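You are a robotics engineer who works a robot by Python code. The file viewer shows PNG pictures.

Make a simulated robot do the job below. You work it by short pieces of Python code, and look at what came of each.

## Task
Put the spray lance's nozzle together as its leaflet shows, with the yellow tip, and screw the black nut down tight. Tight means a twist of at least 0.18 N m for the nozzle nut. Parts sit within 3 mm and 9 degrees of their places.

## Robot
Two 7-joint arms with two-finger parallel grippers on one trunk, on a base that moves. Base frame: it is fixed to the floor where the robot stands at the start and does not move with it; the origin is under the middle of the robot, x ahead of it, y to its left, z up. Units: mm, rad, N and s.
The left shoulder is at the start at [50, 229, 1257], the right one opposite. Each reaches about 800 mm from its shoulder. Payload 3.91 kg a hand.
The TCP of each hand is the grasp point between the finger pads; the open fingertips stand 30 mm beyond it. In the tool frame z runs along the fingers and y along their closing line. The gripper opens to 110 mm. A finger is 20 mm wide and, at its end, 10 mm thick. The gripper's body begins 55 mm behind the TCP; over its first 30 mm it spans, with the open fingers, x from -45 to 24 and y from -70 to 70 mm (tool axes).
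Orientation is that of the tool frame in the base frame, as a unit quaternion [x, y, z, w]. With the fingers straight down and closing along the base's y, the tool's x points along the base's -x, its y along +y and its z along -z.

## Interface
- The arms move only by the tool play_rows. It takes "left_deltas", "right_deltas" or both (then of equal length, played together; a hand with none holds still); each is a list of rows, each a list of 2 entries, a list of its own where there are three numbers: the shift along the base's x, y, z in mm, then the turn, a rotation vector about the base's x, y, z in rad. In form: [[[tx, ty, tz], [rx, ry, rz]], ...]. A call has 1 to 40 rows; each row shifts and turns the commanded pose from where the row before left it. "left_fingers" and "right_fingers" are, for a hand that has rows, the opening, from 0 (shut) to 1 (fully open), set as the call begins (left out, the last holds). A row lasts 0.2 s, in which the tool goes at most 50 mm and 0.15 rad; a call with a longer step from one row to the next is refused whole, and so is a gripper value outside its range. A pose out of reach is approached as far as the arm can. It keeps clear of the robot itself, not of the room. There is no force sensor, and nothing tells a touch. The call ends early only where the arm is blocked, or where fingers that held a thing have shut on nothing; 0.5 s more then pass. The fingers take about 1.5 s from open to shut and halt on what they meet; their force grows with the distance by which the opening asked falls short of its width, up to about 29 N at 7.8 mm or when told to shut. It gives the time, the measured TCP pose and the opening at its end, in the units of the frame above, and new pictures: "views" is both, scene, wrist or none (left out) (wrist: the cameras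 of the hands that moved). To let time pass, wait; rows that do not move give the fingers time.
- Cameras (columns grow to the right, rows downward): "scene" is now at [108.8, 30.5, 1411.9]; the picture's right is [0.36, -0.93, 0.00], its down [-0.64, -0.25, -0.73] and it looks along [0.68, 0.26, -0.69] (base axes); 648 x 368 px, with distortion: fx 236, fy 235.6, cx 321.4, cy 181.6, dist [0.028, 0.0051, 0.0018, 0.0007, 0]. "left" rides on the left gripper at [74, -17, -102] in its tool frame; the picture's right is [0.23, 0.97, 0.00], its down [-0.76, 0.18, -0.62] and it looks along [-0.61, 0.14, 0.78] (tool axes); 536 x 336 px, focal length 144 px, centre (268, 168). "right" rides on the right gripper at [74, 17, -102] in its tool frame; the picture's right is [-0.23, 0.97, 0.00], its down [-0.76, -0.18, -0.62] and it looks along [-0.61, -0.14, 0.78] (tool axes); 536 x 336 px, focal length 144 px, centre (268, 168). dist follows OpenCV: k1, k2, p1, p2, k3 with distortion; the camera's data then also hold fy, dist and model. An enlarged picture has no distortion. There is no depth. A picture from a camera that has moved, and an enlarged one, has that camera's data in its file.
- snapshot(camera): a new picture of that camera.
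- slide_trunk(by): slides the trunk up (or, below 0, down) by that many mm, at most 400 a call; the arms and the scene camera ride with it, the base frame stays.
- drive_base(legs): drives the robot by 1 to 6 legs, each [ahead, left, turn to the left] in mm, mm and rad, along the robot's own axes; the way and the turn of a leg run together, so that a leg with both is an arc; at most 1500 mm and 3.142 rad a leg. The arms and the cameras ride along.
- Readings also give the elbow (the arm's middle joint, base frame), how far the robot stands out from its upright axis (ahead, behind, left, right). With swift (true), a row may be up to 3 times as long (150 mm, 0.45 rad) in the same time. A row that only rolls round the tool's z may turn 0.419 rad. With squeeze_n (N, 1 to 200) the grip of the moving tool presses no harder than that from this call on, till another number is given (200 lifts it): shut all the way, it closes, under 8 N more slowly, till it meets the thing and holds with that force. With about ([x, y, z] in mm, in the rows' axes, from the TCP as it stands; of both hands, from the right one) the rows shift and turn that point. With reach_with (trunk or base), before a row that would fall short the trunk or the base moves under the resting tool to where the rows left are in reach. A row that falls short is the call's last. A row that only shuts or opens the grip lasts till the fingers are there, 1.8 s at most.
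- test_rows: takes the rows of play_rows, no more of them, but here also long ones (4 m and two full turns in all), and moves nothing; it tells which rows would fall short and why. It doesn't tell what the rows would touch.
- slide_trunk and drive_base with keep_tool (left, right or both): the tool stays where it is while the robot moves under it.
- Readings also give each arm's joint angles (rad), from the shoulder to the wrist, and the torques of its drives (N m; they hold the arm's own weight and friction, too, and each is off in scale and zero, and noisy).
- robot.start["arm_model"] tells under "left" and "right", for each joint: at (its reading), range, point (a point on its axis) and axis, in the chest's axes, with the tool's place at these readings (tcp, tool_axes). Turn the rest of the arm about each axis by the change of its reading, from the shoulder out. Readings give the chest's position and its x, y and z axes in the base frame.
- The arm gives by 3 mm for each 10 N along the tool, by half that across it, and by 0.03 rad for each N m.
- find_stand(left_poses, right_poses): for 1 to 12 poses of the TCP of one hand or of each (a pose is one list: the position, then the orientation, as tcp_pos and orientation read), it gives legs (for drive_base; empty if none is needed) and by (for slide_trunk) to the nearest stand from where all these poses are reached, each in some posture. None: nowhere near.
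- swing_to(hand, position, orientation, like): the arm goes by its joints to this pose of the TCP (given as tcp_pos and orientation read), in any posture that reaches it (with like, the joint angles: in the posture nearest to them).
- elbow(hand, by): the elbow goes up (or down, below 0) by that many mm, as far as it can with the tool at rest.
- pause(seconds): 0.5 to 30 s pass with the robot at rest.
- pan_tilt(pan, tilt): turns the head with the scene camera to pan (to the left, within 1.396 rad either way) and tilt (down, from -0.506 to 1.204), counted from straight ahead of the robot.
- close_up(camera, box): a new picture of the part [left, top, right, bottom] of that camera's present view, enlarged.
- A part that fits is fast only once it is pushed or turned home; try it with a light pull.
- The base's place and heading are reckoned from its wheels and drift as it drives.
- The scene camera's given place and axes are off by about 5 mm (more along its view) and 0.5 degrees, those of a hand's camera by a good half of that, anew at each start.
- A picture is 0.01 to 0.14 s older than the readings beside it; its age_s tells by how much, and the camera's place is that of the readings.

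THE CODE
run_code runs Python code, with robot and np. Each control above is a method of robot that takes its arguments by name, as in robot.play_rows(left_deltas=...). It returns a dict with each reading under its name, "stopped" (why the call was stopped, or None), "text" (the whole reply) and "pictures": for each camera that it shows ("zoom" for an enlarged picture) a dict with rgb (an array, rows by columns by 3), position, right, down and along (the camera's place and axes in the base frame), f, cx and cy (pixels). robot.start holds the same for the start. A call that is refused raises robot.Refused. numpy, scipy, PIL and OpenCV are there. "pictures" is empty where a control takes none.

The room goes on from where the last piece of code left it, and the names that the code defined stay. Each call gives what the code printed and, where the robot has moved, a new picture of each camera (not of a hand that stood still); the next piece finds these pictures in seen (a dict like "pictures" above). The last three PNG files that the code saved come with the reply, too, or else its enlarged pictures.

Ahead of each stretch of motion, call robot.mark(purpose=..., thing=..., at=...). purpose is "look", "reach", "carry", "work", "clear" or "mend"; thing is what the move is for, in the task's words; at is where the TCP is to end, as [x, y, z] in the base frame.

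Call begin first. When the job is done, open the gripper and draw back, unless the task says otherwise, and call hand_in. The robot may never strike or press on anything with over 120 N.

Request:
begin()

```text
The code runs in /workdir/runs/start0.
time: 0.0
left_tcp_pos: [306.2, 346.5, 1160.2]
left_orientation: [-0.001, 1.0, 0.0, 0.0]
left_gripper_width: 110.3
left_joint angles: [0.098, 1.941, 0.079, 2.262, 1.969, -1.471, 0.668]
left_joint torques: [6.52, 9.08, 4.79, -2.2, 0.02, -0.06, 0.03]
left_elbow: [60.0, 517.4, 1372.9]
right_tcp_pos: [285.4, 49.2, 1193.7]
right_orientation: [0.0, 1.0, 0.0, 0.0]
right_gripper_width: 110.0
right_joint angles: [1.646, 0.047, -1.208, 1.908, -1.37, 1.888, -1.236]
right_joint torques: [10.58, 0.87, 6.41, -1.39, 0.04, -0.01, -0.04]
right_elbow: [355.9, -225.7, 1289.7]
trunk travel left (down, up): [-477.0, 26.0]
robot x, y, heading: [-0.6, 0.4, -0.003]
stands out: [418.0, 295.0, 590.0, 295.0]
chest position: [0.9, -0.1, 1256.4]
chest axes: [[1.0, 0.0, 0.0], [0.0, 1.0, 0.0], [0.0, 0.0, 1.0]]
head pan, tilt: [0.367, 0.756]
at 0 s; pictures: scene, right, left
```

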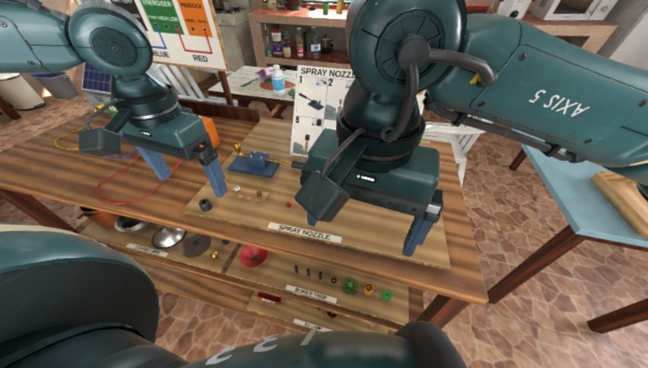

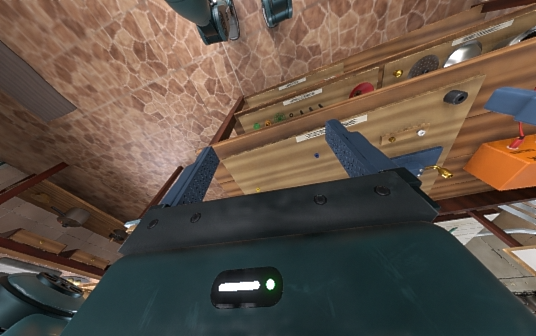

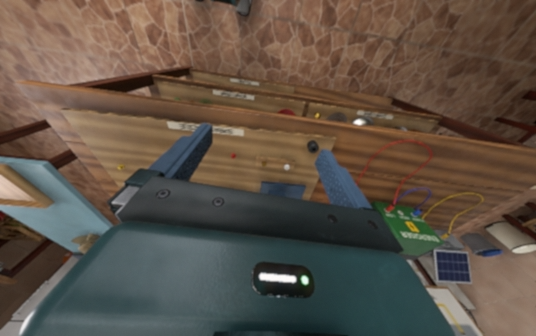

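```python
print(robot.start.keys())
print(robot.start['arm_model'])
for k,v in robot.start['pictures'].items():
    print(k,{a:b for a,b in v.items() if a!='rgb'})
r=robot.close_up(camera='scene',box=[270,50,400,180])
r=robot.close_up(camera='scene',box=[180,130,320,230])
r=robot.close_up(camera='left',box=[210,125,340,205])
```

```text
dict_keys(['stopped', 'text', 'time', 'left_tcp_pos', 'left_orientation', 'left_gripper_width', 'left_joint angles', 'left_joint torques', 'left_elbow', 'right_tcp_pos', 'right_orientation', 'right_gripper_width', 'right_joint angles', 'right_joint torques', 'right_elbow', 'trunk travel left (down, up)', 'robot x, y, heading', 'stands out', 'chest position', 'chest axes', 'head pan, tilt', 'pictures', 'arm_model'])
{'left': {'at': [0.09721, 1.94098, 0.07837, 2.26125, 1.96821, -1.47114, 0.66846], 'range': [[-1.15192, 2.96706], [-0.40143, 2.56563], [-2.56563, 2.56563], [0.03491, 2.51327], [-2.86234, 2.86234], [-2.00713, 2.00713], [-3.00197, 3.00197]], 'point': [[50.0, 164.6, 0.0], [50.0, 229.0, 0.0], [46.7, 315.7, 33.5], [58.8, 517.4, 115.0], [145.9, 472.3, 113.3], [305.4, 346.8, 93.1], [305.4, 346.7, 38.1]], 'axis': [[0.0, -1.0, 0.0], [0.9953, 0.0, 0.097], [0.0351, -0.9323, -0.3601], [0.1682, 0.3607, -0.9174], [-0.7818, 0.6156, 0.0987], [-0.6187, -0.7856, -0.0004], [-0.0008, 0.0001, 1.0]], 'slides': [False, False, False, False, False, False, False], 'tcp': [305.5, 346.7, -96.9], 'tool_axes': [[-1.0, -0.0014, -0.0008], [-0.0014, 1.0, -0.0001], [0.0008, -0.0001, -1.0]]}, 'right': {'at': [1.64567, 0.04765, -1.20777, 1.90834, -1.37061, 1.88862, -1.23482], 'range': [[-1.15192, 2.96706], [-0.40143, 2.56563], [-2.56563, 2.56563], [0.03491, 2.51327], [-2.86234, 2.86234], [-2.00713, 2.00713], [-3.00197, 3.00197]], 'point': [[50.0, -164.6, 0.0], [50.0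, -229.0, 0.0], [142.6, -233.4, 6.9], [359.1, -225.1, 30.3], [348.0, -133.7, 64.1], [284.1, 49.3, 127.8], [284.1, 49.3, 72.8]], 'axis': [[0.0, -1.0, 0.0], [0.0747, 0.0, -0.9972], [0.9961, -0.0476, 0.0746], [-0.0867, -0.3547, 0.931], [-0.3131, 0.8968, 0.3125], [-0.9441, -0.3297, 0.0001], [-0.0001, 0.0, -1.0]], 'slides': [False, False, False, False, False, False, False], 'tcp': [284.1, 49.3, -62.2], 'tool_axes': [[-1.0, 0.0, 0.0001], [0.0, 1.0, 0.0], [-0.0001, 0.0, -1.0]]}}
scene {'position': array([ 108.8,   30.5, 1411.9]), 'right': array([ 0.3588, -0.9334,  0.    ]), 'down': array([-0.6405, -0.2462, -0.7274]), 'along': array([ 0.679 ,  0.261 , -0.6862]), 'f': 236.0, 'cx': 321.4, 'cy': 181.6, 'fy': 235.6, 'dist': array([0.028 , 0.0051, 0.0018, 0.0007, 0.    ]), 'model': 'radial', 'age_s': 0.024}
right {'position': array([ 208.2,   66.8, 1296.7]), 'right': array([2.264e-01, 9.740e-01, 8.000e-04]), 'down': array([ 0.7621, -0.1776,  0.6227]), 'along': array([ 0.6066, -0.1404, -0.7825]), 'f': 144.4, 'cx': 268.0, 'cy': 168.0, 'age_s': 0.025}
left {'position': array([ 232.8,  329.3, 1262.4]), 'right': array([-2.283e-01,  9.736e-01,  2.000e-04]), 'down': array([0.7609, 0.1784, 0.6238]), 'along': array([ 0.6072,  0.1426, -0.7816]), 'f': 144.4, 'cx': 268.0, 'cy': 168.0, 'age_s': 0.022}
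at 0 s; pictures: 002_zoom.png, 003_zoom.png, 004_zoom.png
```

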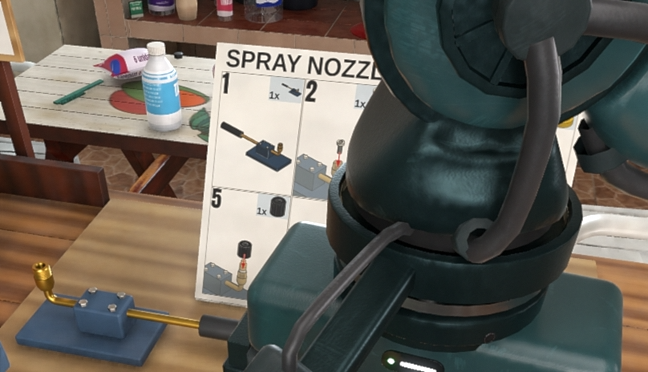

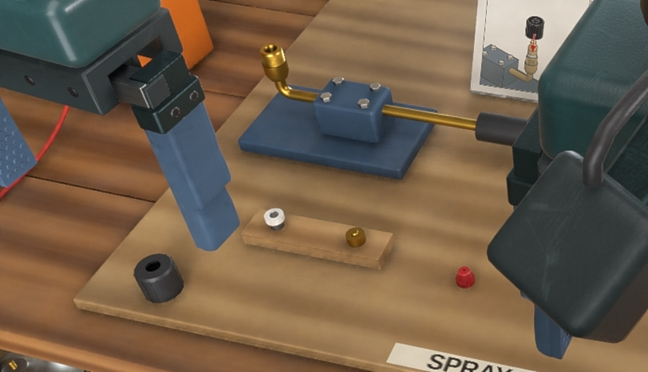

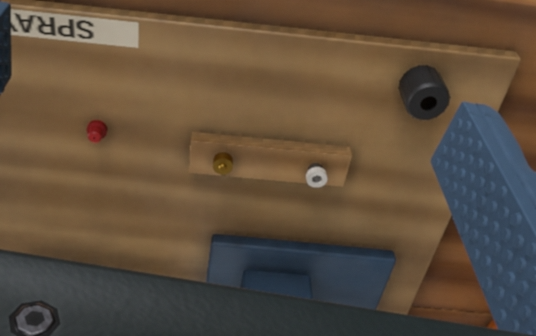

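```python
r=robot.close_up(camera='right',box=[230,120,360,205])
r=robot.close_up(camera='right',box=[360,80,490,190])
r=robot.close_up(camera='left',box=[80,130,170,190])
```

```text
at 0 s; pictures: 005_zoom.png, 006_zoom.png, 007_zoom.png
```

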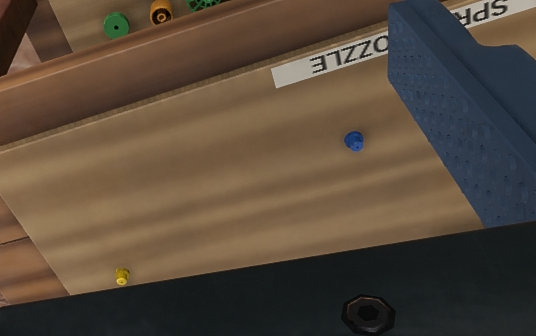

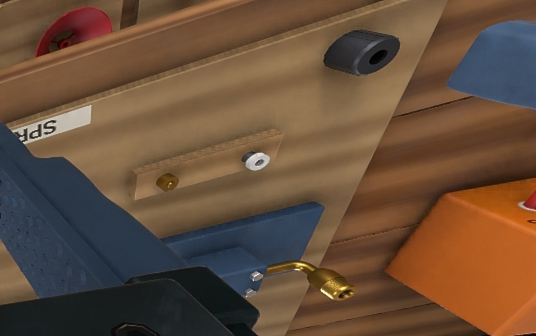

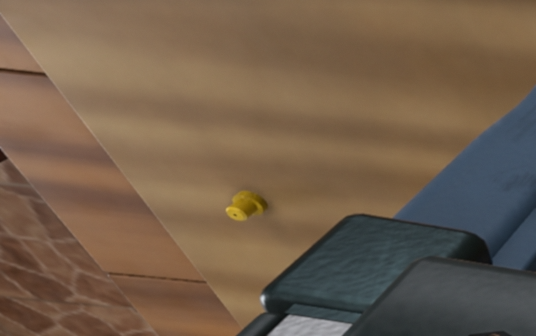

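```python
import cv2, os
from PIL import Image, ImageDraw
from scipy.spatial.transform import Rotation as Rot
def ray(p,u,v):
    if 'dist' in p and p.get('dist') is not None and np.any(p['dist']):
        K=np.array([[p['f'],0,p['cx']],[0,p.get('fy',p['f']),p['cy']],[0,0,1.]])
        x,y=cv2.undistortPoints(np.array([[[u,v]]],float),K,np.array(p['dist']))[0,0]
    else:
        x=(u-p['cx'])/p['f'];y=(v-p['cy'])/p.get('fy',p['f'])
    d=np.array(p['along'])+x*np.array(p['right'])+y*np.array(p['down'])
    return np.array(p['position'],float),d/np.linalg.norm(d)
def proj(p,X):
    d=np.array(X,float)-p['position']
    z=d@p['along'];return np.array([p['cx']+p['f']*(d@p['right'])/z,p['cy']+p.get('fy',p['f'])*(d@p['down'])/z])
def tri(*rays):
    A=np.zeros((3,3));b=np.zeros(3)
    for o,d in rays:
        M=np.eye(3)-np.outer(d,d);A+=M;b+=M@o
    X=np.linalg.solve(A,b)
    return X,[round(float(np.linalg.norm(np.cross(X-o,d))),2) for o,d in rays]
def atz(r,z):
    o,d=r;return o+d*(z-o[2])/d[2]
def zoom(cam,box):
    return robot.close_up(camera=cam,box=[int(round(b)) for b in box])['pictures']['zoom']
def save(p,name):
    Image.fromarray(np.array(p['rgb']).astype('uint8')).save(name)
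np.set_printoptions(precision=3,suppress=True)
S1=zoom('scene',[190,135,298,220]);L1=zoom('left',[245,130,335,186]);R1=zoom('right',[370,80,480,190])
for p in (S1,L1,R1): print({a:b for a,b in p.items() if a!='rgb'},p['rgb'].shape)
```

```text
{'position': array([ 108.8,   30.5, 1411.9]), 'right': array([ 0.359, -0.933,  0.   ]), 'down': array([-0.64 , -0.246, -0.727]), 'along': array([ 0.679,  0.261, -0.686]), 'f': 1032.1, 'cx': 660.2, 'cy': 204.0, 'age_s': 0.024} (372, 648, 3)
{'position': array([ 232.8,  329.3, 1262.4]), 'right': array([-0.228,  0.974,  0.   ]), 'down': array([0.761, 0.178, 0.624]), 'along': array([ 0.607,  0.143, -0.782]), 'f': 859.8, 'cx': 137.0, 'cy': 227.6, 'age_s': 0.022} (336, 536, 3)
{'position': array([ 208.2,   66.8, 1296.7]), 'right': array([0.226, 0.974, 0.001]), 'down': array([ 0.762, -0.178,  0.623]), 'along': array([ 0.607, -0.14 , -0.782]), 'f': 441.0, 'cx': -211.6, 'cy': 268.8, 'age_s': 0.025} (336, 536, 3)
at 0 s; pictures: 008_zoom.png, 009_zoom.png, 010_zoom.png
```

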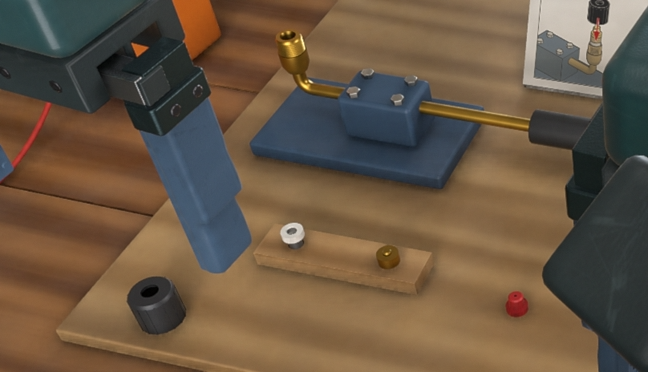

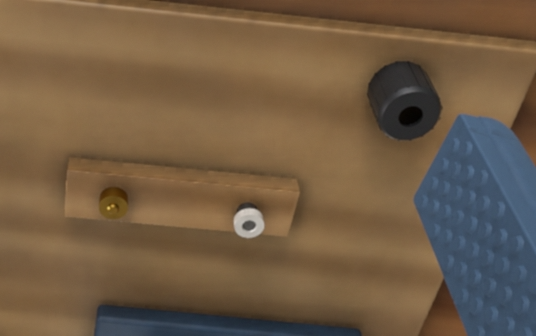

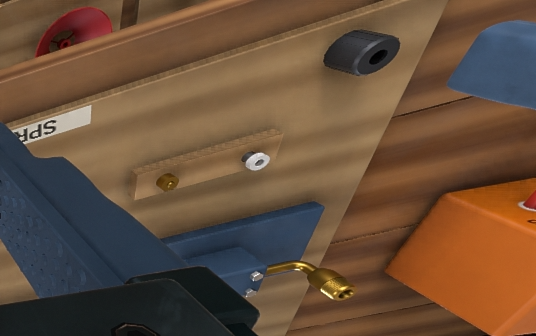

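```python
print('nut top',tri(ray(S1,150,291),ray(L1,410,116),ray(R1,378,57)))
print('filter top',tri(ray(S1,292.5,232),ray(L1,249,225),ray(R1,259,162)))
print('brass top',tri(ray(S1,387.5,251),ray(L1,113,208),ray(R1,170,183)))
print('body top',tri(ray(S1,288,35),ray(R1,346,293)))
print('board corner',tri(ray(S1,57,331),ray(L1,541,45)))
print('rack corners',tri(ray(S1,254,252),ray(L1,299,193),ray(R1,283,137)))
print('rack corners',tri(ray(S1,416,280),ray(L1,66,172),ray(R1,134,178)))
R2=zoom('right',[230,170,290,208]);L2=zoom('left',[90,148,150,186])
```

```text
nut top (array([400.532, 495.105, 923.398]), [5.04, 3.67, 5.28])
filter top (array([480.41 , 444.867, 920.012]), [4.66, 3.28, 4.8])
brass top (array([489.935, 376.834, 915.094]), [4.09, 2.6, 5.13])
body top (array([ 564.379,  476.57 , 1014.484]), [2.1, 2.1])
board corner (array([376.827, 566.155, 876.831]), [1.31, 1.31])
rack corners (array([464.947, 467.883, 907.578]), [4.23, 2.42, 3.69])
rack corners (array([482.752, 350.927, 903.607]), [2.58, 1.57, 3.47])
at 0 s; pictures: 011_zoom.png, 012_zoom.png
```

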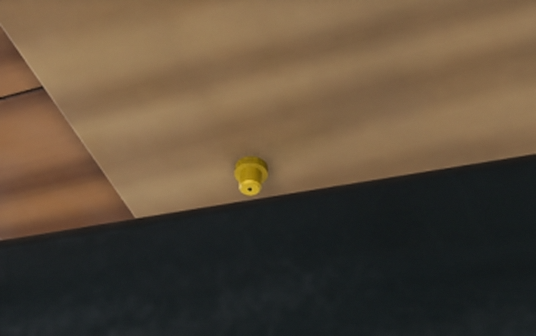

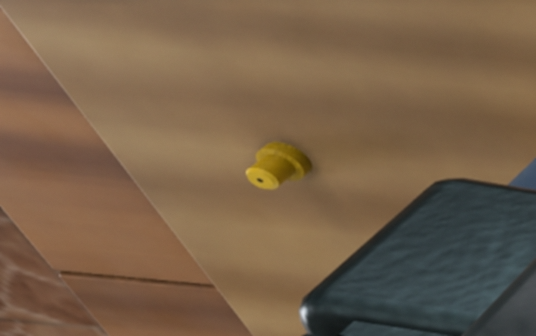

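```python
print('yellow top',tri(ray(R2,250,189),ray(L2,260,180)))
def lin(d,n,rv=(0,0,0)):
    return [[list(map(float,np.array(d)/n)),list(map(float,np.array(rv)/n))] for _ in range(n)]
print(robot.test_rows(right_deltas=lin([0,-330,-20],10))['text'])
for P in ([564,476,1030],[564,476,1090],[480,445,915],[400,495,910],[560,30,905]):
    print(P,robot.test_rows(left_deltas=lin(np.array(P)-np.array(robot.start['left_tcp_pos']),10))['text'])
```

```text
yellow top (array([625.544, -71.468, 898.979]), [0.44, 0.44])
every row is in reach
[564, 476, 1030] every row is in reach
[564, 476, 1090] every row is in reach
[480, 445, 915] left hand would fall short: row 10 (row 10: joint 1 at its end (1 is at the shoulder); short by 4.0 mm and 0.0 rad; another posture of the arm reaches the last pose; with reach_with the robot looks for a place from which the rows are in reach)
[400, 495, 910] every row is in reach
[560, 30, 905] left hand would fall short: row 6, 7, 8, 9, 10 (row 6: joint 1, 2 at its end (1 is at the shoulder); short by 18.0 mm and 0.0 rad; another posture of the arm reaches the last pose; with reach_with the robot looks for a place from which the rows are in reach)
at 0 s; pictures: scene
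```

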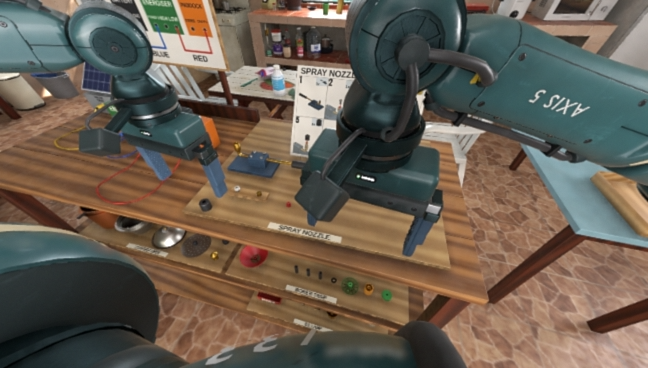

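```python
robot.mark(purpose="look",thing="leaflet",at=[265,-290,1180])
r=robot.play_rows(right_deltas=lin([-20,-339,-14],9),views='both')
print(r['text'])
Z=zoom('scene',[280,55,420,175])
```

```text
time: 2.3
left_tcp_pos: [306.2, 346.6, 1160.3]
left_orientation: [-0.001, 1.0, 0.0, 0.001]
left_gripper_width: 110.3
left_joint angles: [0.098, 1.941, 0.079, 2.26, 1.969, -1.471, 0.668]
left_joint torques: [6.05, 9.63, 4.81, -1.85, -0.06, -0.02, 0.06]
left_elbow: [60.0, 517.4, 1372.9]
right_tcp_pos: [263.4, -291.3, 1180.9]
right_orientation: [0.0, 1.0, 0.002, 0.0]
right_gripper_width: 110.0
right_joint angles: [1.662, 1.421, -1.154, 2.429, -1.162, 1.88, -2.065]
right_joint torques: [4.7, -0.65, 4.4, -2.45, -0.02, -0.02, 0.01]
right_elbow: [113.6, -535.5, 1271.4]
right joints allow a turn about the tool's z of: [5.061, -0.873]
trunk travel left (down, up): [-477.0, 26.0]
robot x, y, heading: [-0.6, 0.4, -0.003]
stands out: [353.0, 295.0, 591.0, 596.0]
chest position: [0.9, 0.0, 1256.3]
chest axes: [[1.0, 0.0001, 0.0], [-0.0001, 1.0, -0.0001], [0.0, 0.0001, 1.0]]
head pan, tilt: [0.367, 0.756]
at 2 s; pictures: scene, right, 021_zoom.png
```

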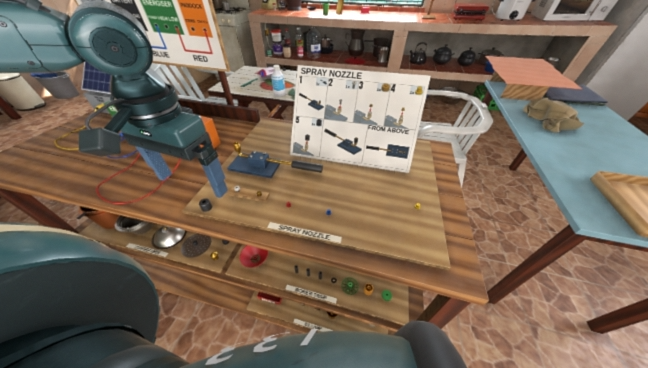

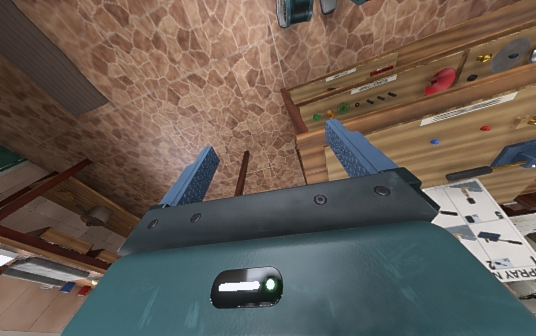

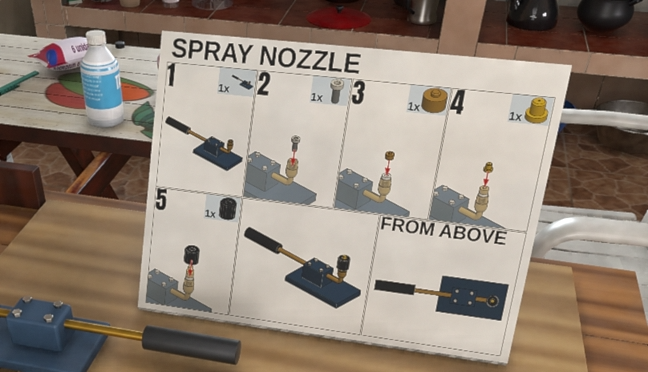

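```python
def big(p,name,box=None,s=2):
    im=Image.fromarray(np.array(p['rgb']).astype('uint8'))
    if box: im=im.crop(box)
    im=im.resize((int(im.width*s),int(im.height*s)),Image.BICUBIC);im.save(name)
Z1=zoom('scene',[322,76,392,124]);Z2=zoom('scene',[360,80,430,130]);Z3=zoom('scene',[290,114,370,164])
big(Z1,'a.png');big(Z2,'b.png');big(Z3,'c.png')
```

```text
at 2 s; pictures: a.png, b.png, c.png
```

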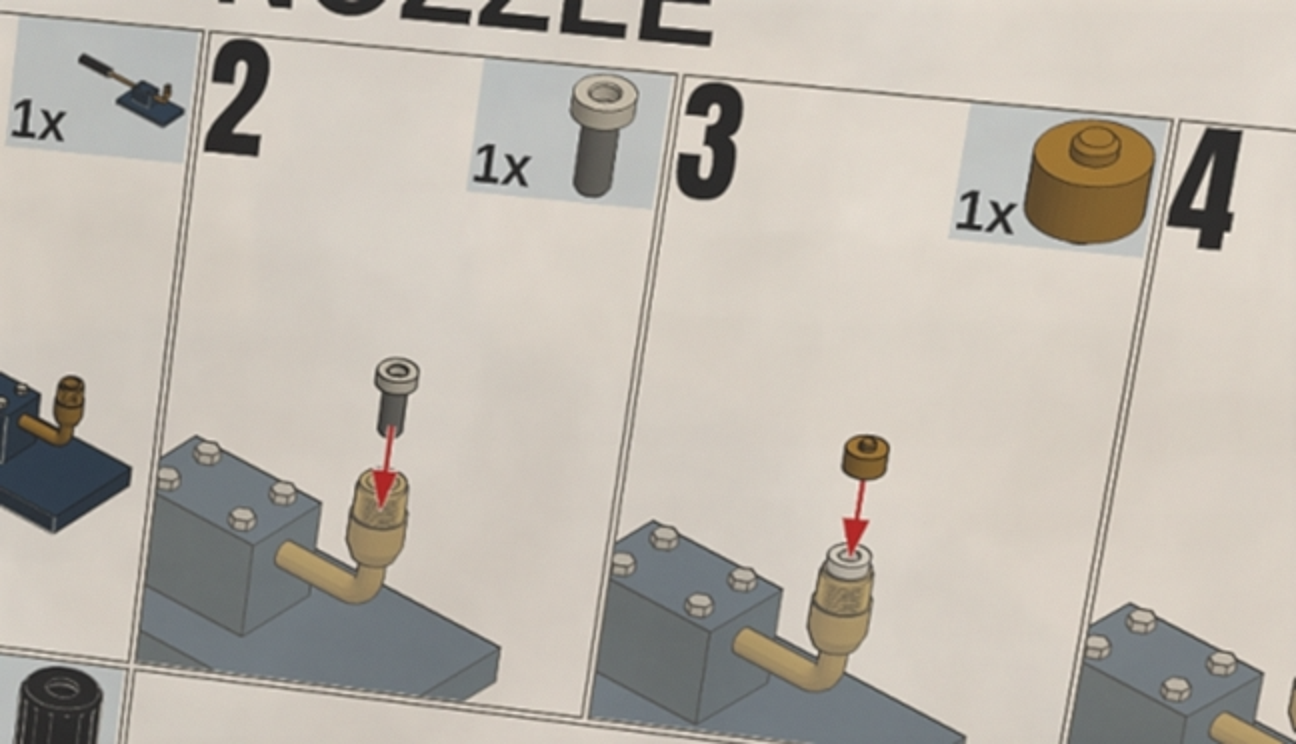

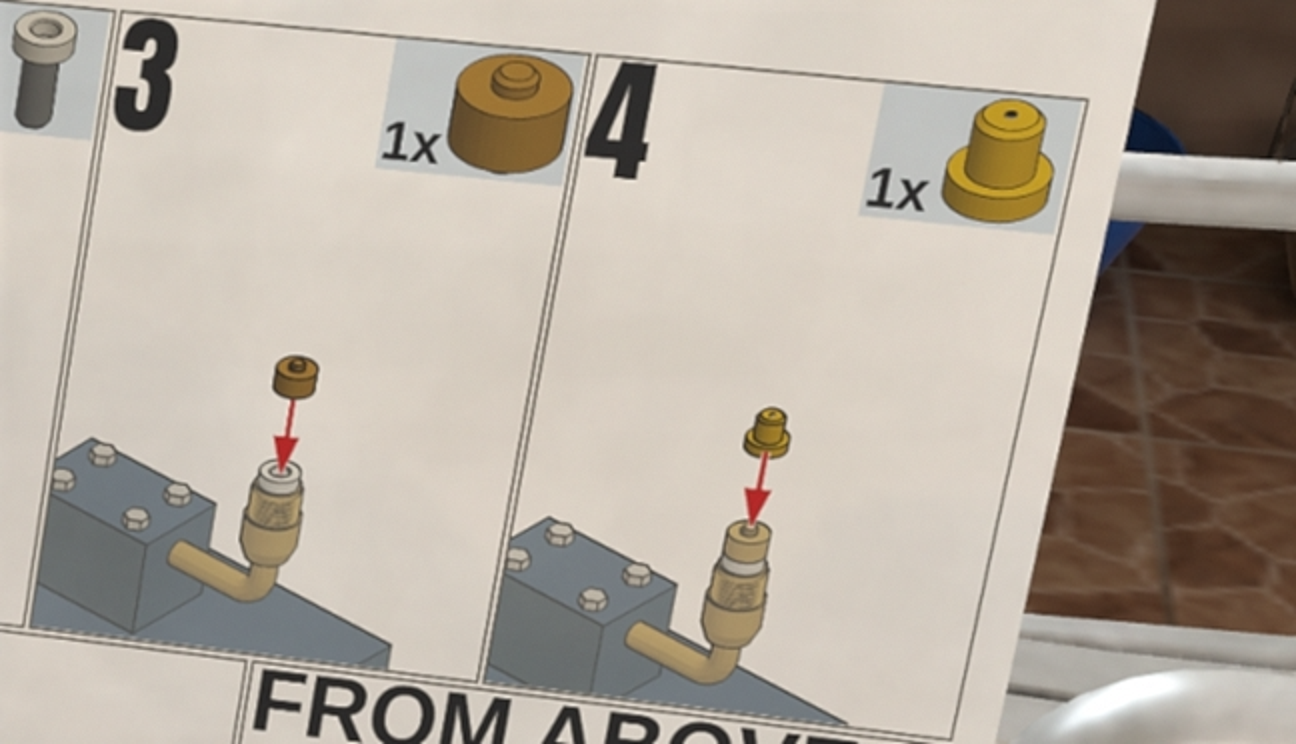

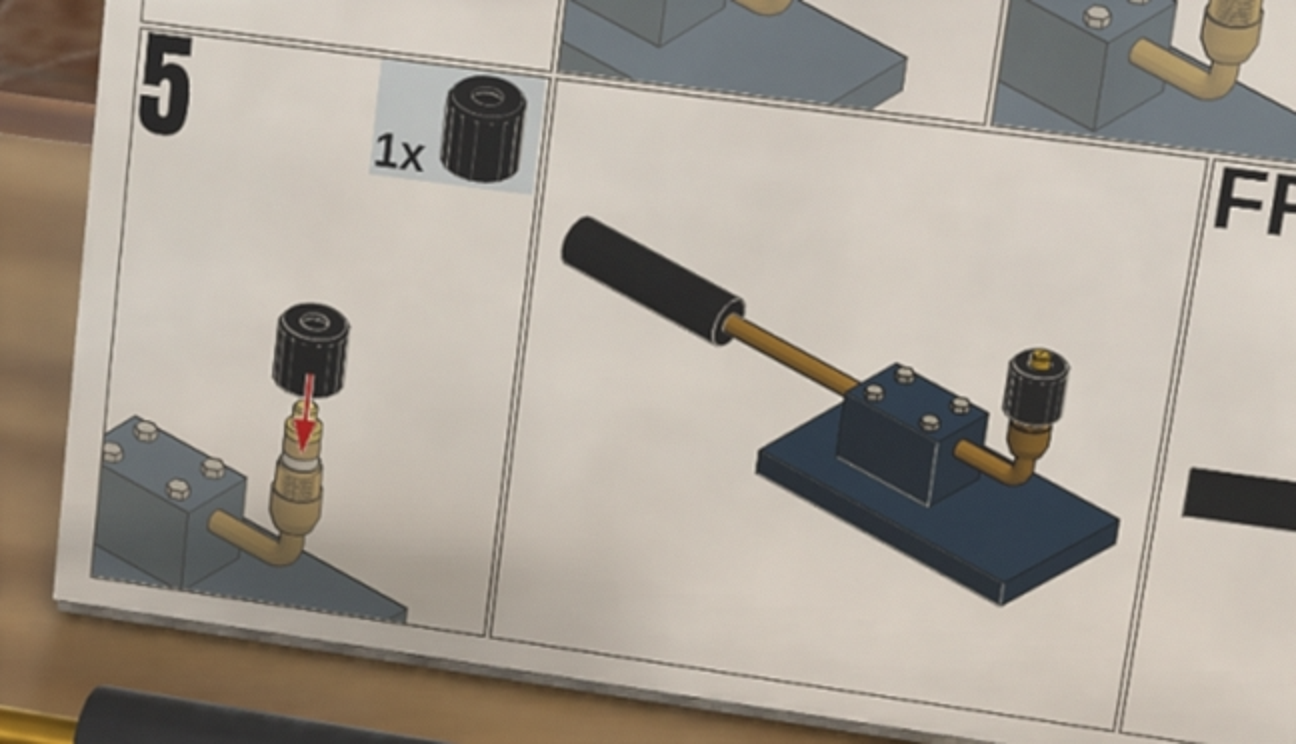

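```python
S2=zoom('scene',[222,135,292,180]);S3=zoom('scene',[195,178,270,218]);Z3=zoom('scene',[362,124,420,170])
big(S2,'a.png');big(S3,'b.png');big(Z3,'c.png')
for p in (S2,S3): print({a:b for a,b in p.items() if a!='rgb'})
```

```text
{'position': array([ 108.8,   30.6, 1411.9]), 'right': array([ 0.359, -0.933,  0.   ]), 'down': array([-0.64 , -0.246, -0.727]), 'along': array([ 0.679,  0.261, -0.686]), 'f': 1947.8, 'cx': 853.8, 'cy': 385.2, 'age_s': 0.032}
{'position': array([ 108.8,   30.6, 1411.9]), 'right': array([ 0.359, -0.933,  0.   ]), 'down': array([-0.64 , -0.246, -0.727]), 'along': array([ 0.679,  0.261, -0.686]), 'f': 2061.2, 'cx': 1095.9, 'cy': 43.6, 'age_s': 0.032}
at 2 s; pictures: a.png, b.png, c.png
```

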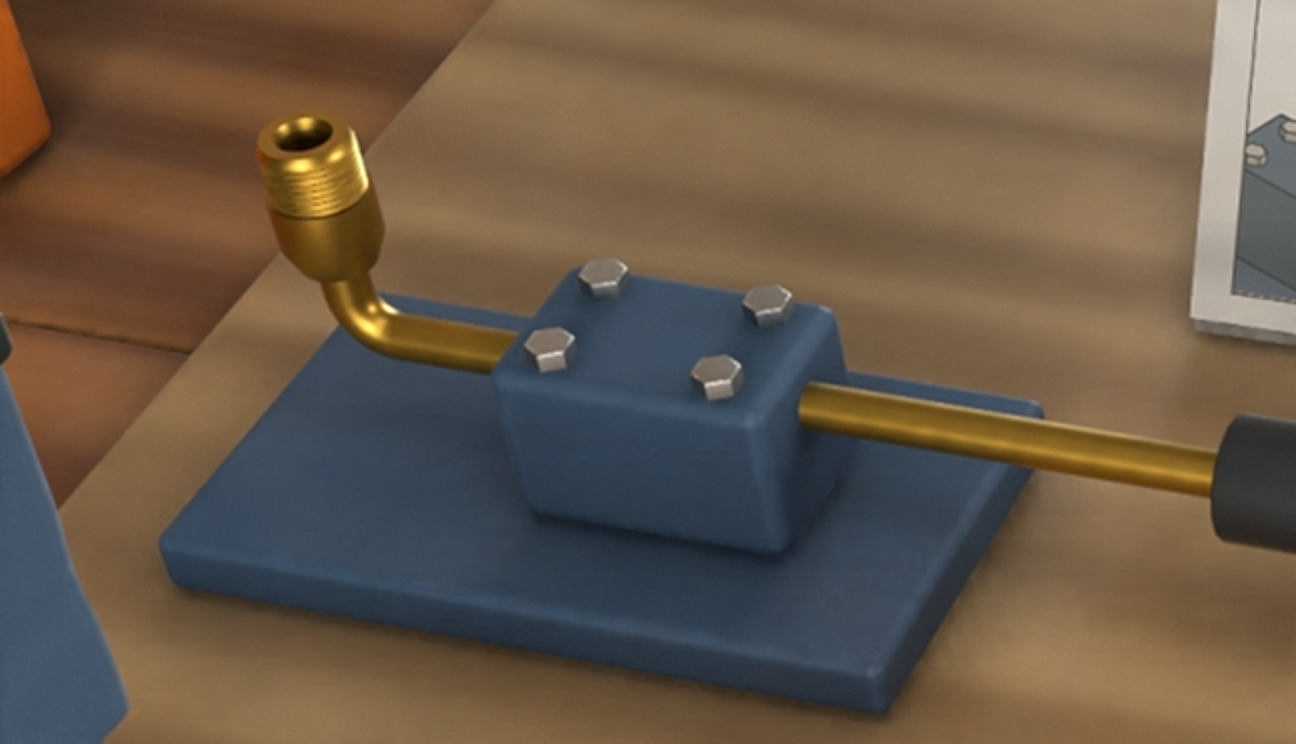

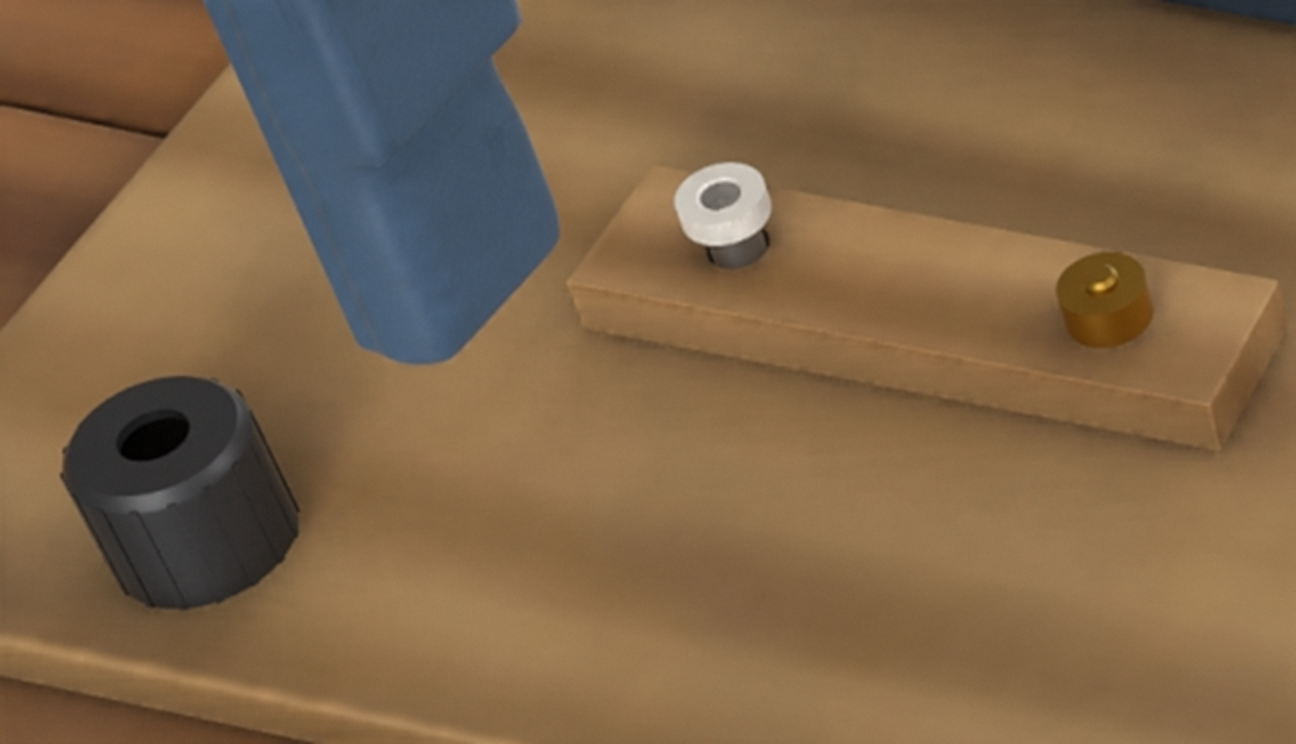

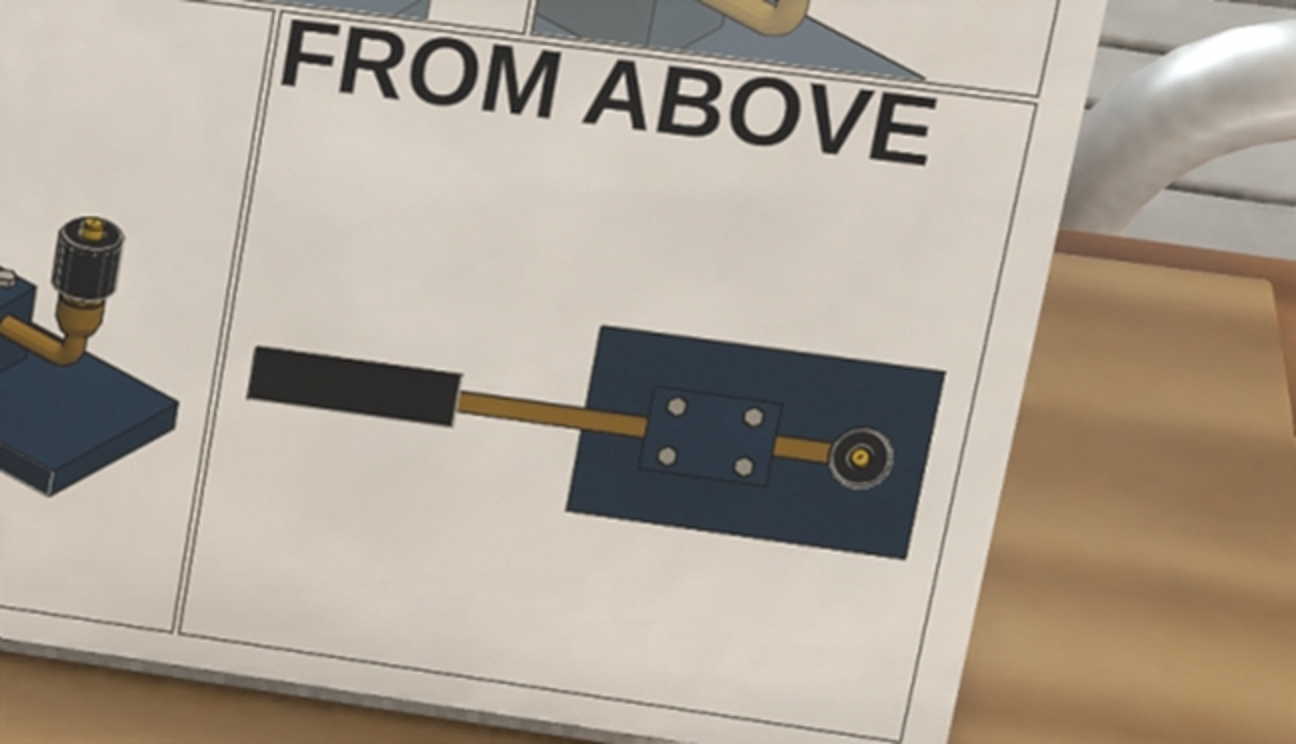

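```python
S0=robot.snapshot(camera='scene')['pictures']['scene']
print('table corner',atz(ray(S0,488,303),875),atz(ray(S0,185,222),875),atz(ray(S0,0,181),875))
for u,v in ((165,543),(880,675),(1040,403)): print('plate',atz(ray(S2,u/2,v/2),897))
for z in (980,990,1000,1010): print(z,atz(ray(S2,303/2,136/2),z))
Y=zoom('scene',[395,190,445,220]);big(Y,'a.png')
q=[0,1,0,0]
poses=[[585,492,1030]+q,[585,492,1080]+q,[480,445,940]+q,[400,495,920]+q,[625,-71,920]+q]
print(robot.find_stand(left_poses=poses)['text'])
print(robot.find_stand(left_poses=poses[:4])['text'])
print(robot.find_stand(left_poses=poses[:4],right_poses=[poses[4],poses[0],poses[1]])['text'])
R3=zoom('right',[470,100,536,170]);big(R3,'b.png')
```

```text
table corner [ 417.877 -227.14   875.   ] [351.218 530.515 875.   ] [ 282.153 1182.301  875.   ]
plate [568.137 546.469 897.   ]
plate [585.223 389.06  897.   ]
plate [673.974 400.916 897.   ]
980 [606.239 515.656 980.   ]
990 [594.721 504.425 990.   ]
1000 [ 583.204  493.194 1000.   ]
1010 [ 571.687  481.963 1010.   ]
legs: [[75.0, 0.0, 0.0], [0.0, 0.0, -0.524]]
by: 0.0
legs: [[75.0, 150.0, 0.0]]
by: 0.0
legs: None
by: None
at 2 s; pictures: scene, a.png, b.png
```

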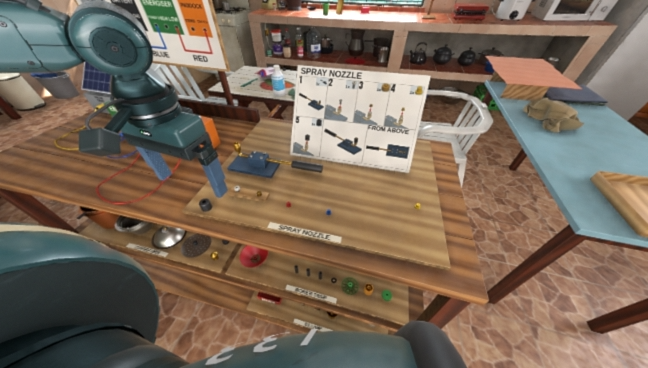

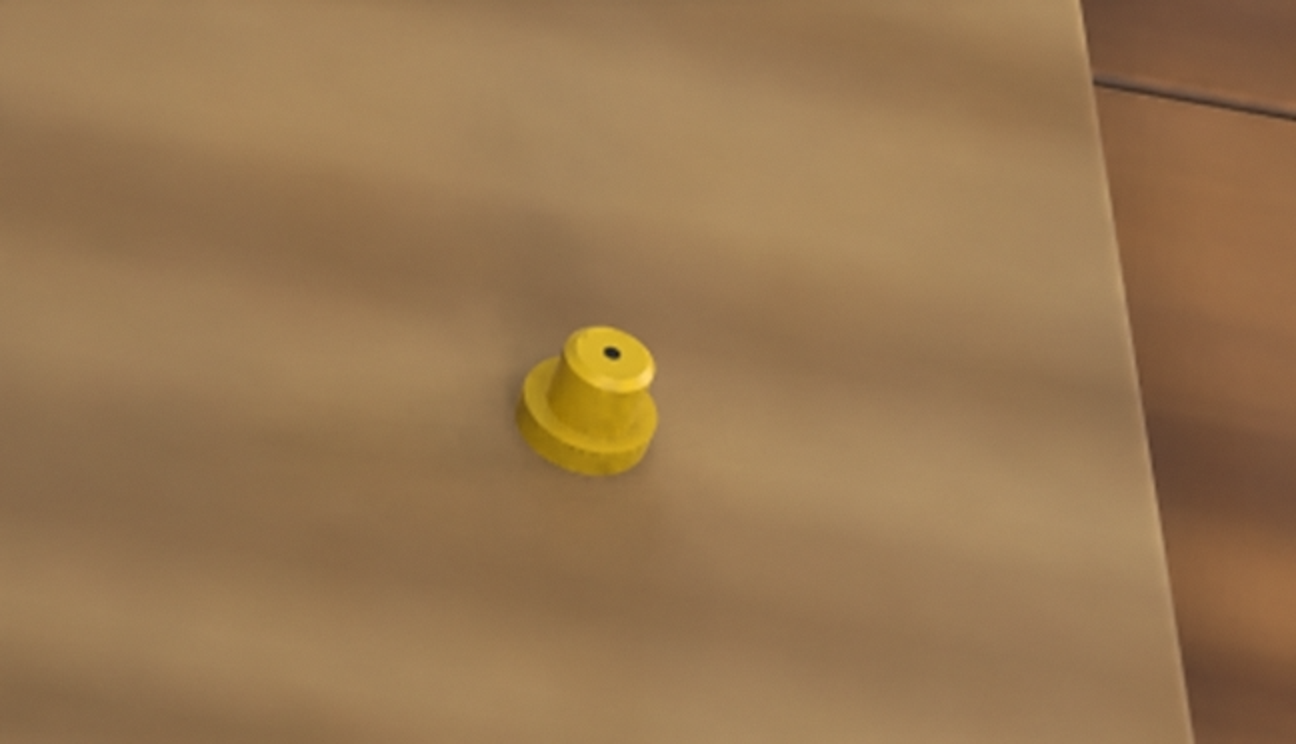

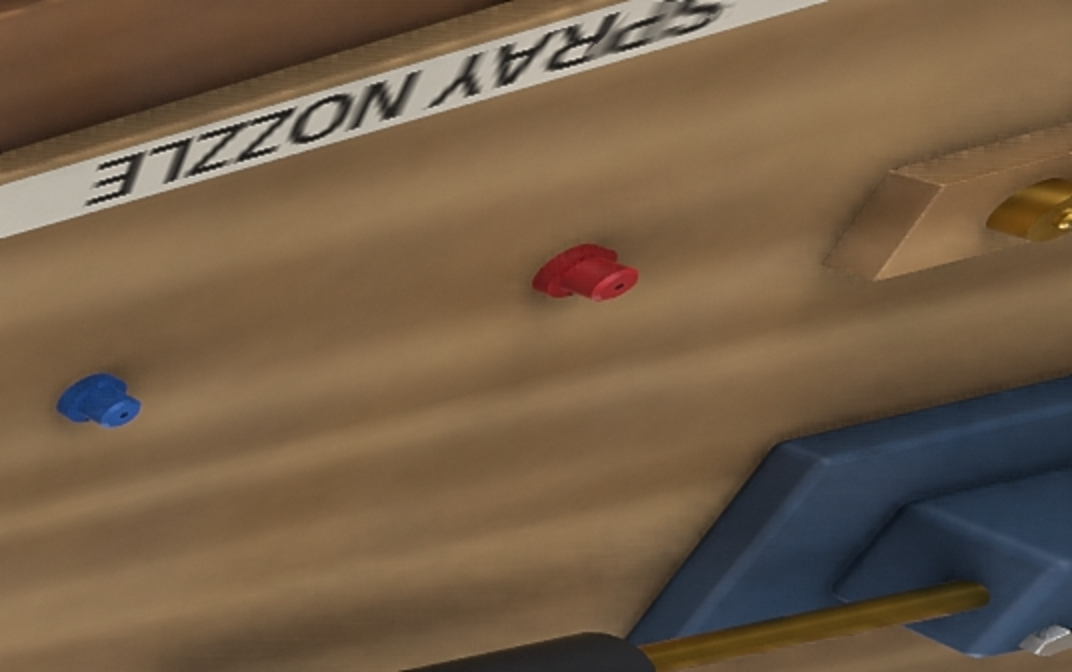

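```python
from scipy.optimize import least_squares
AM=robot.start['arm_model']
def fk(q,h='left'):
    m=AM[h];R=np.eye(3);t=np.zeros(3);pts=[]
    for i in range(7):
        a=np.array(m['axis'][i]);p=np.array(m['point'][i]);pts.append(R@p+t)
        Ri=Rot.from_rotvec(a/np.linalg.norm(a)*(q[i]-m['at'][i])).as_matrix()
        t=t+R@(p-Ri@p);R=R@Ri
    return R@np.array(m['tcp'])+t,R@np.array(m['tool_axes']).T,np.array(pts)
Rdown=Rot.from_quat([0,1,0,0])
def Rz(a): return Rot.from_rotvec([0,0,a])
def ik(P,R,q0,h='left'):
    lo,hi=np.array(AM[h]['range']).T
    def f(q):
        p,Rm,_=fk(q,h);return np.r_[(p-P),200*Rot.from_matrix(Rm@R.T).as_rotvec(),0.5*(q-q0)]
    s=least_squares(f,np.clip(q0,lo+.07,hi-.07),bounds=(lo+.06,hi-.06));return s.x,np.linalg.norm(s.fun[:6])
def simulate(bx,by,th,dz,yaw,way):
    q=np.array(AM['left']['at']);P0=np.array(AM['left']['tcp']);y0=0
    for nm,W in way:
        P1=Rz(-th).apply(np.array(W)-[bx,by,1256.4+dz]);y1=yaw-th
        for s in np.linspace(0,1,9)[1:]:
            q,e=ik(P0+(P1-P0)*s,(Rz(y0+(y1-y0)*s)*Rdown).as_matrix(),q)
        el=Rz(th).apply(fk(q)[2][3])+[bx,by,1256.4+dz]
        print('  ',nm,q.round(2),round(e,1),el.round());P0=P1;y0=y1
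way=[('filter',[480,445,945]),('noz',[614,523,1010]),('nozup',[614,523,1070]),('via',[520,250,1030]),('tip',[625,-71,918]),('via',[520,250,1030]),('noz',[614,523,1030]),('nut',[400,495,930]),('noz',[614,523,1030])]
for c in ((30,80,-.6,0,-.3),(30,80,-.6,-100,-.3),(40,60,-.45,-100,-.3)):
    print(c);simulate(*c,way)
B1=zoom('right',[250,0,350,60]);B2=zoom('left',[180,0,290,60])
p=robot.start['pictures']['right']
for u,v in ((205,43),(238,38),(268,27),(290,17)): print(atz(ray(p,u,v),60),atz(ray(p,u,v),160))
```

```text
(30, 80, -0.6, 0, -0.3)
   filter [ 0.45  2.08 -1.4   1.99  1.78 -0.61  0.15] 0.0 [ 313.  504. 1378.]
   noz [ 0.56  1.88 -1.16  1.34  2.   -1.11 -0.29] 0.0 [ 342.  509. 1326.]
   nozup [ 0.58  1.96 -1.05  1.35  2.01 -1.25 -0.28] 0.0 [ 327.  509. 1348.]
   via [ 0.45  1.75 -0.68  2.16  1.58 -1.29  0.79] 0.0 [ 370.  497. 1303.]
   tip [ 1.02  0.41 -0.98  1.06  0.97 -1.59  0.79] 0.0 [ 471.  187. 1113.]
   via [ 0.63  1.72 -0.83  2.16  1.56 -1.34  0.79] 0.0 [ 368.  500. 1290.]
   noz [ 0.71  1.89 -1.19  1.35  1.93 -1.2  -0.26] 0.0 [ 331.  515. 1322.]
   nut [ 0.65  2.2  -1.8   2.05  1.71 -0.47 -0.01] 0.0 [ 262.  516. 1386.]
   noz [ 0.73  1.89 -1.2   1.35  1.92 -1.21 -0.26] 0.0 [ 331.  515. 1320.]
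(30, 80, -0.6, -100, -0.3)
   filter [ 0.68  2.3  -1.31  2.07  1.9  -0.94  0.04] 0.0 [ 242.  509. 1308.]
   noz [ 0.61  1.99 -0.97  1.34  1.99 -1.36 -0.28] 0.0 [ 319.  511. 1255.]
   nozup [ 0.57  2.04 -0.81  1.29  1.99 -1.51 -0.29] 0.0 [ 314.  507. 1270.]
   via [ 0.32  1.99 -0.35  2.15  1.91 -1.36  0.7 ] 0.0 [ 345.  488. 1277.]
   tip [-1.09  2.51  0.73  1.56  2.   -0.89  0.96] 62.0 [ 493.  251. 1262.]
   via [-0.37  1.42  0.69  2.15  1.62 -1.91  0.81] 0.0 [ 376.  494. 1119.]
   noz [-1.03  1.31  1.44  1.33  1.33 -1.92 -0.24] 0.0 [ 330.  521. 1122.]
   nut [-1.09  0.53  1.42  2.15  1.27 -1.88 -0.17] 0.0 [ 112.  512. 1034.]
   noz [-1.03  1.31  1.44  1.33  1.33 -1.92 -0.24] 0.0 [ 330.  521. 1122.]
(40, 60, -0.45, -100, -0.3)
   filter [ 0.55  2.15 -1.08  2.02  1.88 -0.99  0.07] 0.0 [ 235.  519. 1293.]
   noz [ 0.4   1.77 -0.52  1.28  1.78 -1.52 -0.24] 0.0 [ 314.  522. 1212.]
   nozup [ 0.32  1.79 -0.27  1.22  1.75 -1.69 -0.25] 0.0 [ 316.  518. 1221.]
   via [-0.14  1.95  0.15  2.09  1.9  -1.38  0.69] 0.0 [ 342.  487. 1270.]
   tip [-1.09  2.51  0.81  1.67  1.92 -0.82  0.96] 99.3 [ 472.  297. 1263.]
   via [-0.53  1.72  0.67  2.09  1.75 -1.63  0.76] 0.0 [ 355.  501. 1198.]
   noz [-0.48  1.48  0.82  1.26  1.39 -1.86 -0.24] 0.0 [ 325.  521. 1138.]
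   nut [-0.95  0.7   1.29  2.12  1.24 -1.93 -0.16] 0.0 [ 117.  516. 1021.]
   noz [-0.85  1.5   1.13  1.26  1.44 -1.82 -0.23] 0.0 [ 322.  523. 1147.]
[  66.1   -318.279   60.   ] [  77.591 -287.141  160.   ]
[  91.702 -101.558   60.   ] [101.122 -87.944 160.   ]
[85.862 96.165 60.   ] [ 95.755  93.791 160.   ]
[ 73.759 233.912  60.   ] [ 84.63 220.4  160.  ]
at 2 s; pictures: 036_zoom.png, 037_zoom.png
```

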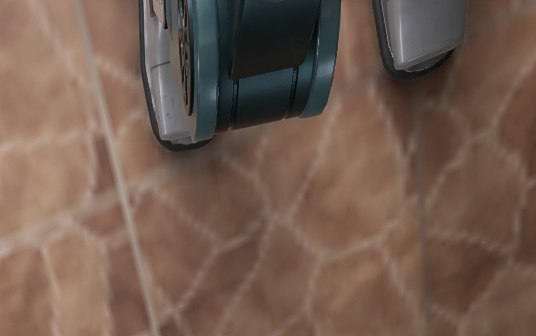

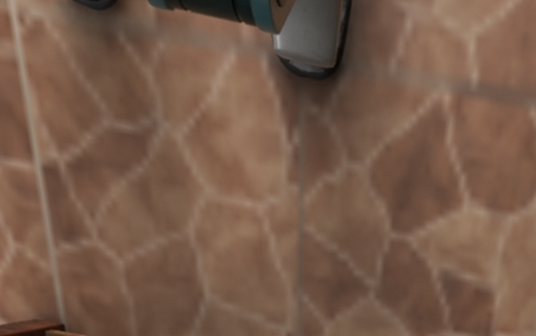

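```python
print(tri(ray(B2,310,78),ray(B1,415,80)))
print(tri(ray(B2,95,8),ray(B1,185,150)))
for z in (20,60,100): print(z,atz(ray(B2,310,78),z),atz(ray(B2,338,68),z),atz(ray(B1,160,148),z))
print('knee',tri(ray(B2,262,32),ray(B1,315,118)))
A1=zoom('right',[265,55,405,145]);big(A1,'a.png');A2=zoom('left',[140,50,280,138]);big(A2,'b.png');A3=zoom('scene',[330,250,500,346]);big(A3,'c.png')
```

```text
(array([ 92.465, 138.859, -39.627]), [0.21, 0.21])
(array([  89.731, -134.088,  -60.066]), [1.03, 1.03])
20 [ 98.689 147.597  20.   ] [ 82.417 179.8    20.   ] [  86.439 -170.766   20.   ]
60 [103.007 153.45   60.   ] [ 87.259 184.616  60.   ] [  89.733 -174.055   60.   ]
100 [107.325 159.303 100.   ] [ 92.1   189.433 100.   ] [  93.026 -177.344  100.   ]
knee (array([  70.768,   50.531, -154.985]), [19.53, 19.53])
at 2 s; pictures: a.png, b.png, c.png
```

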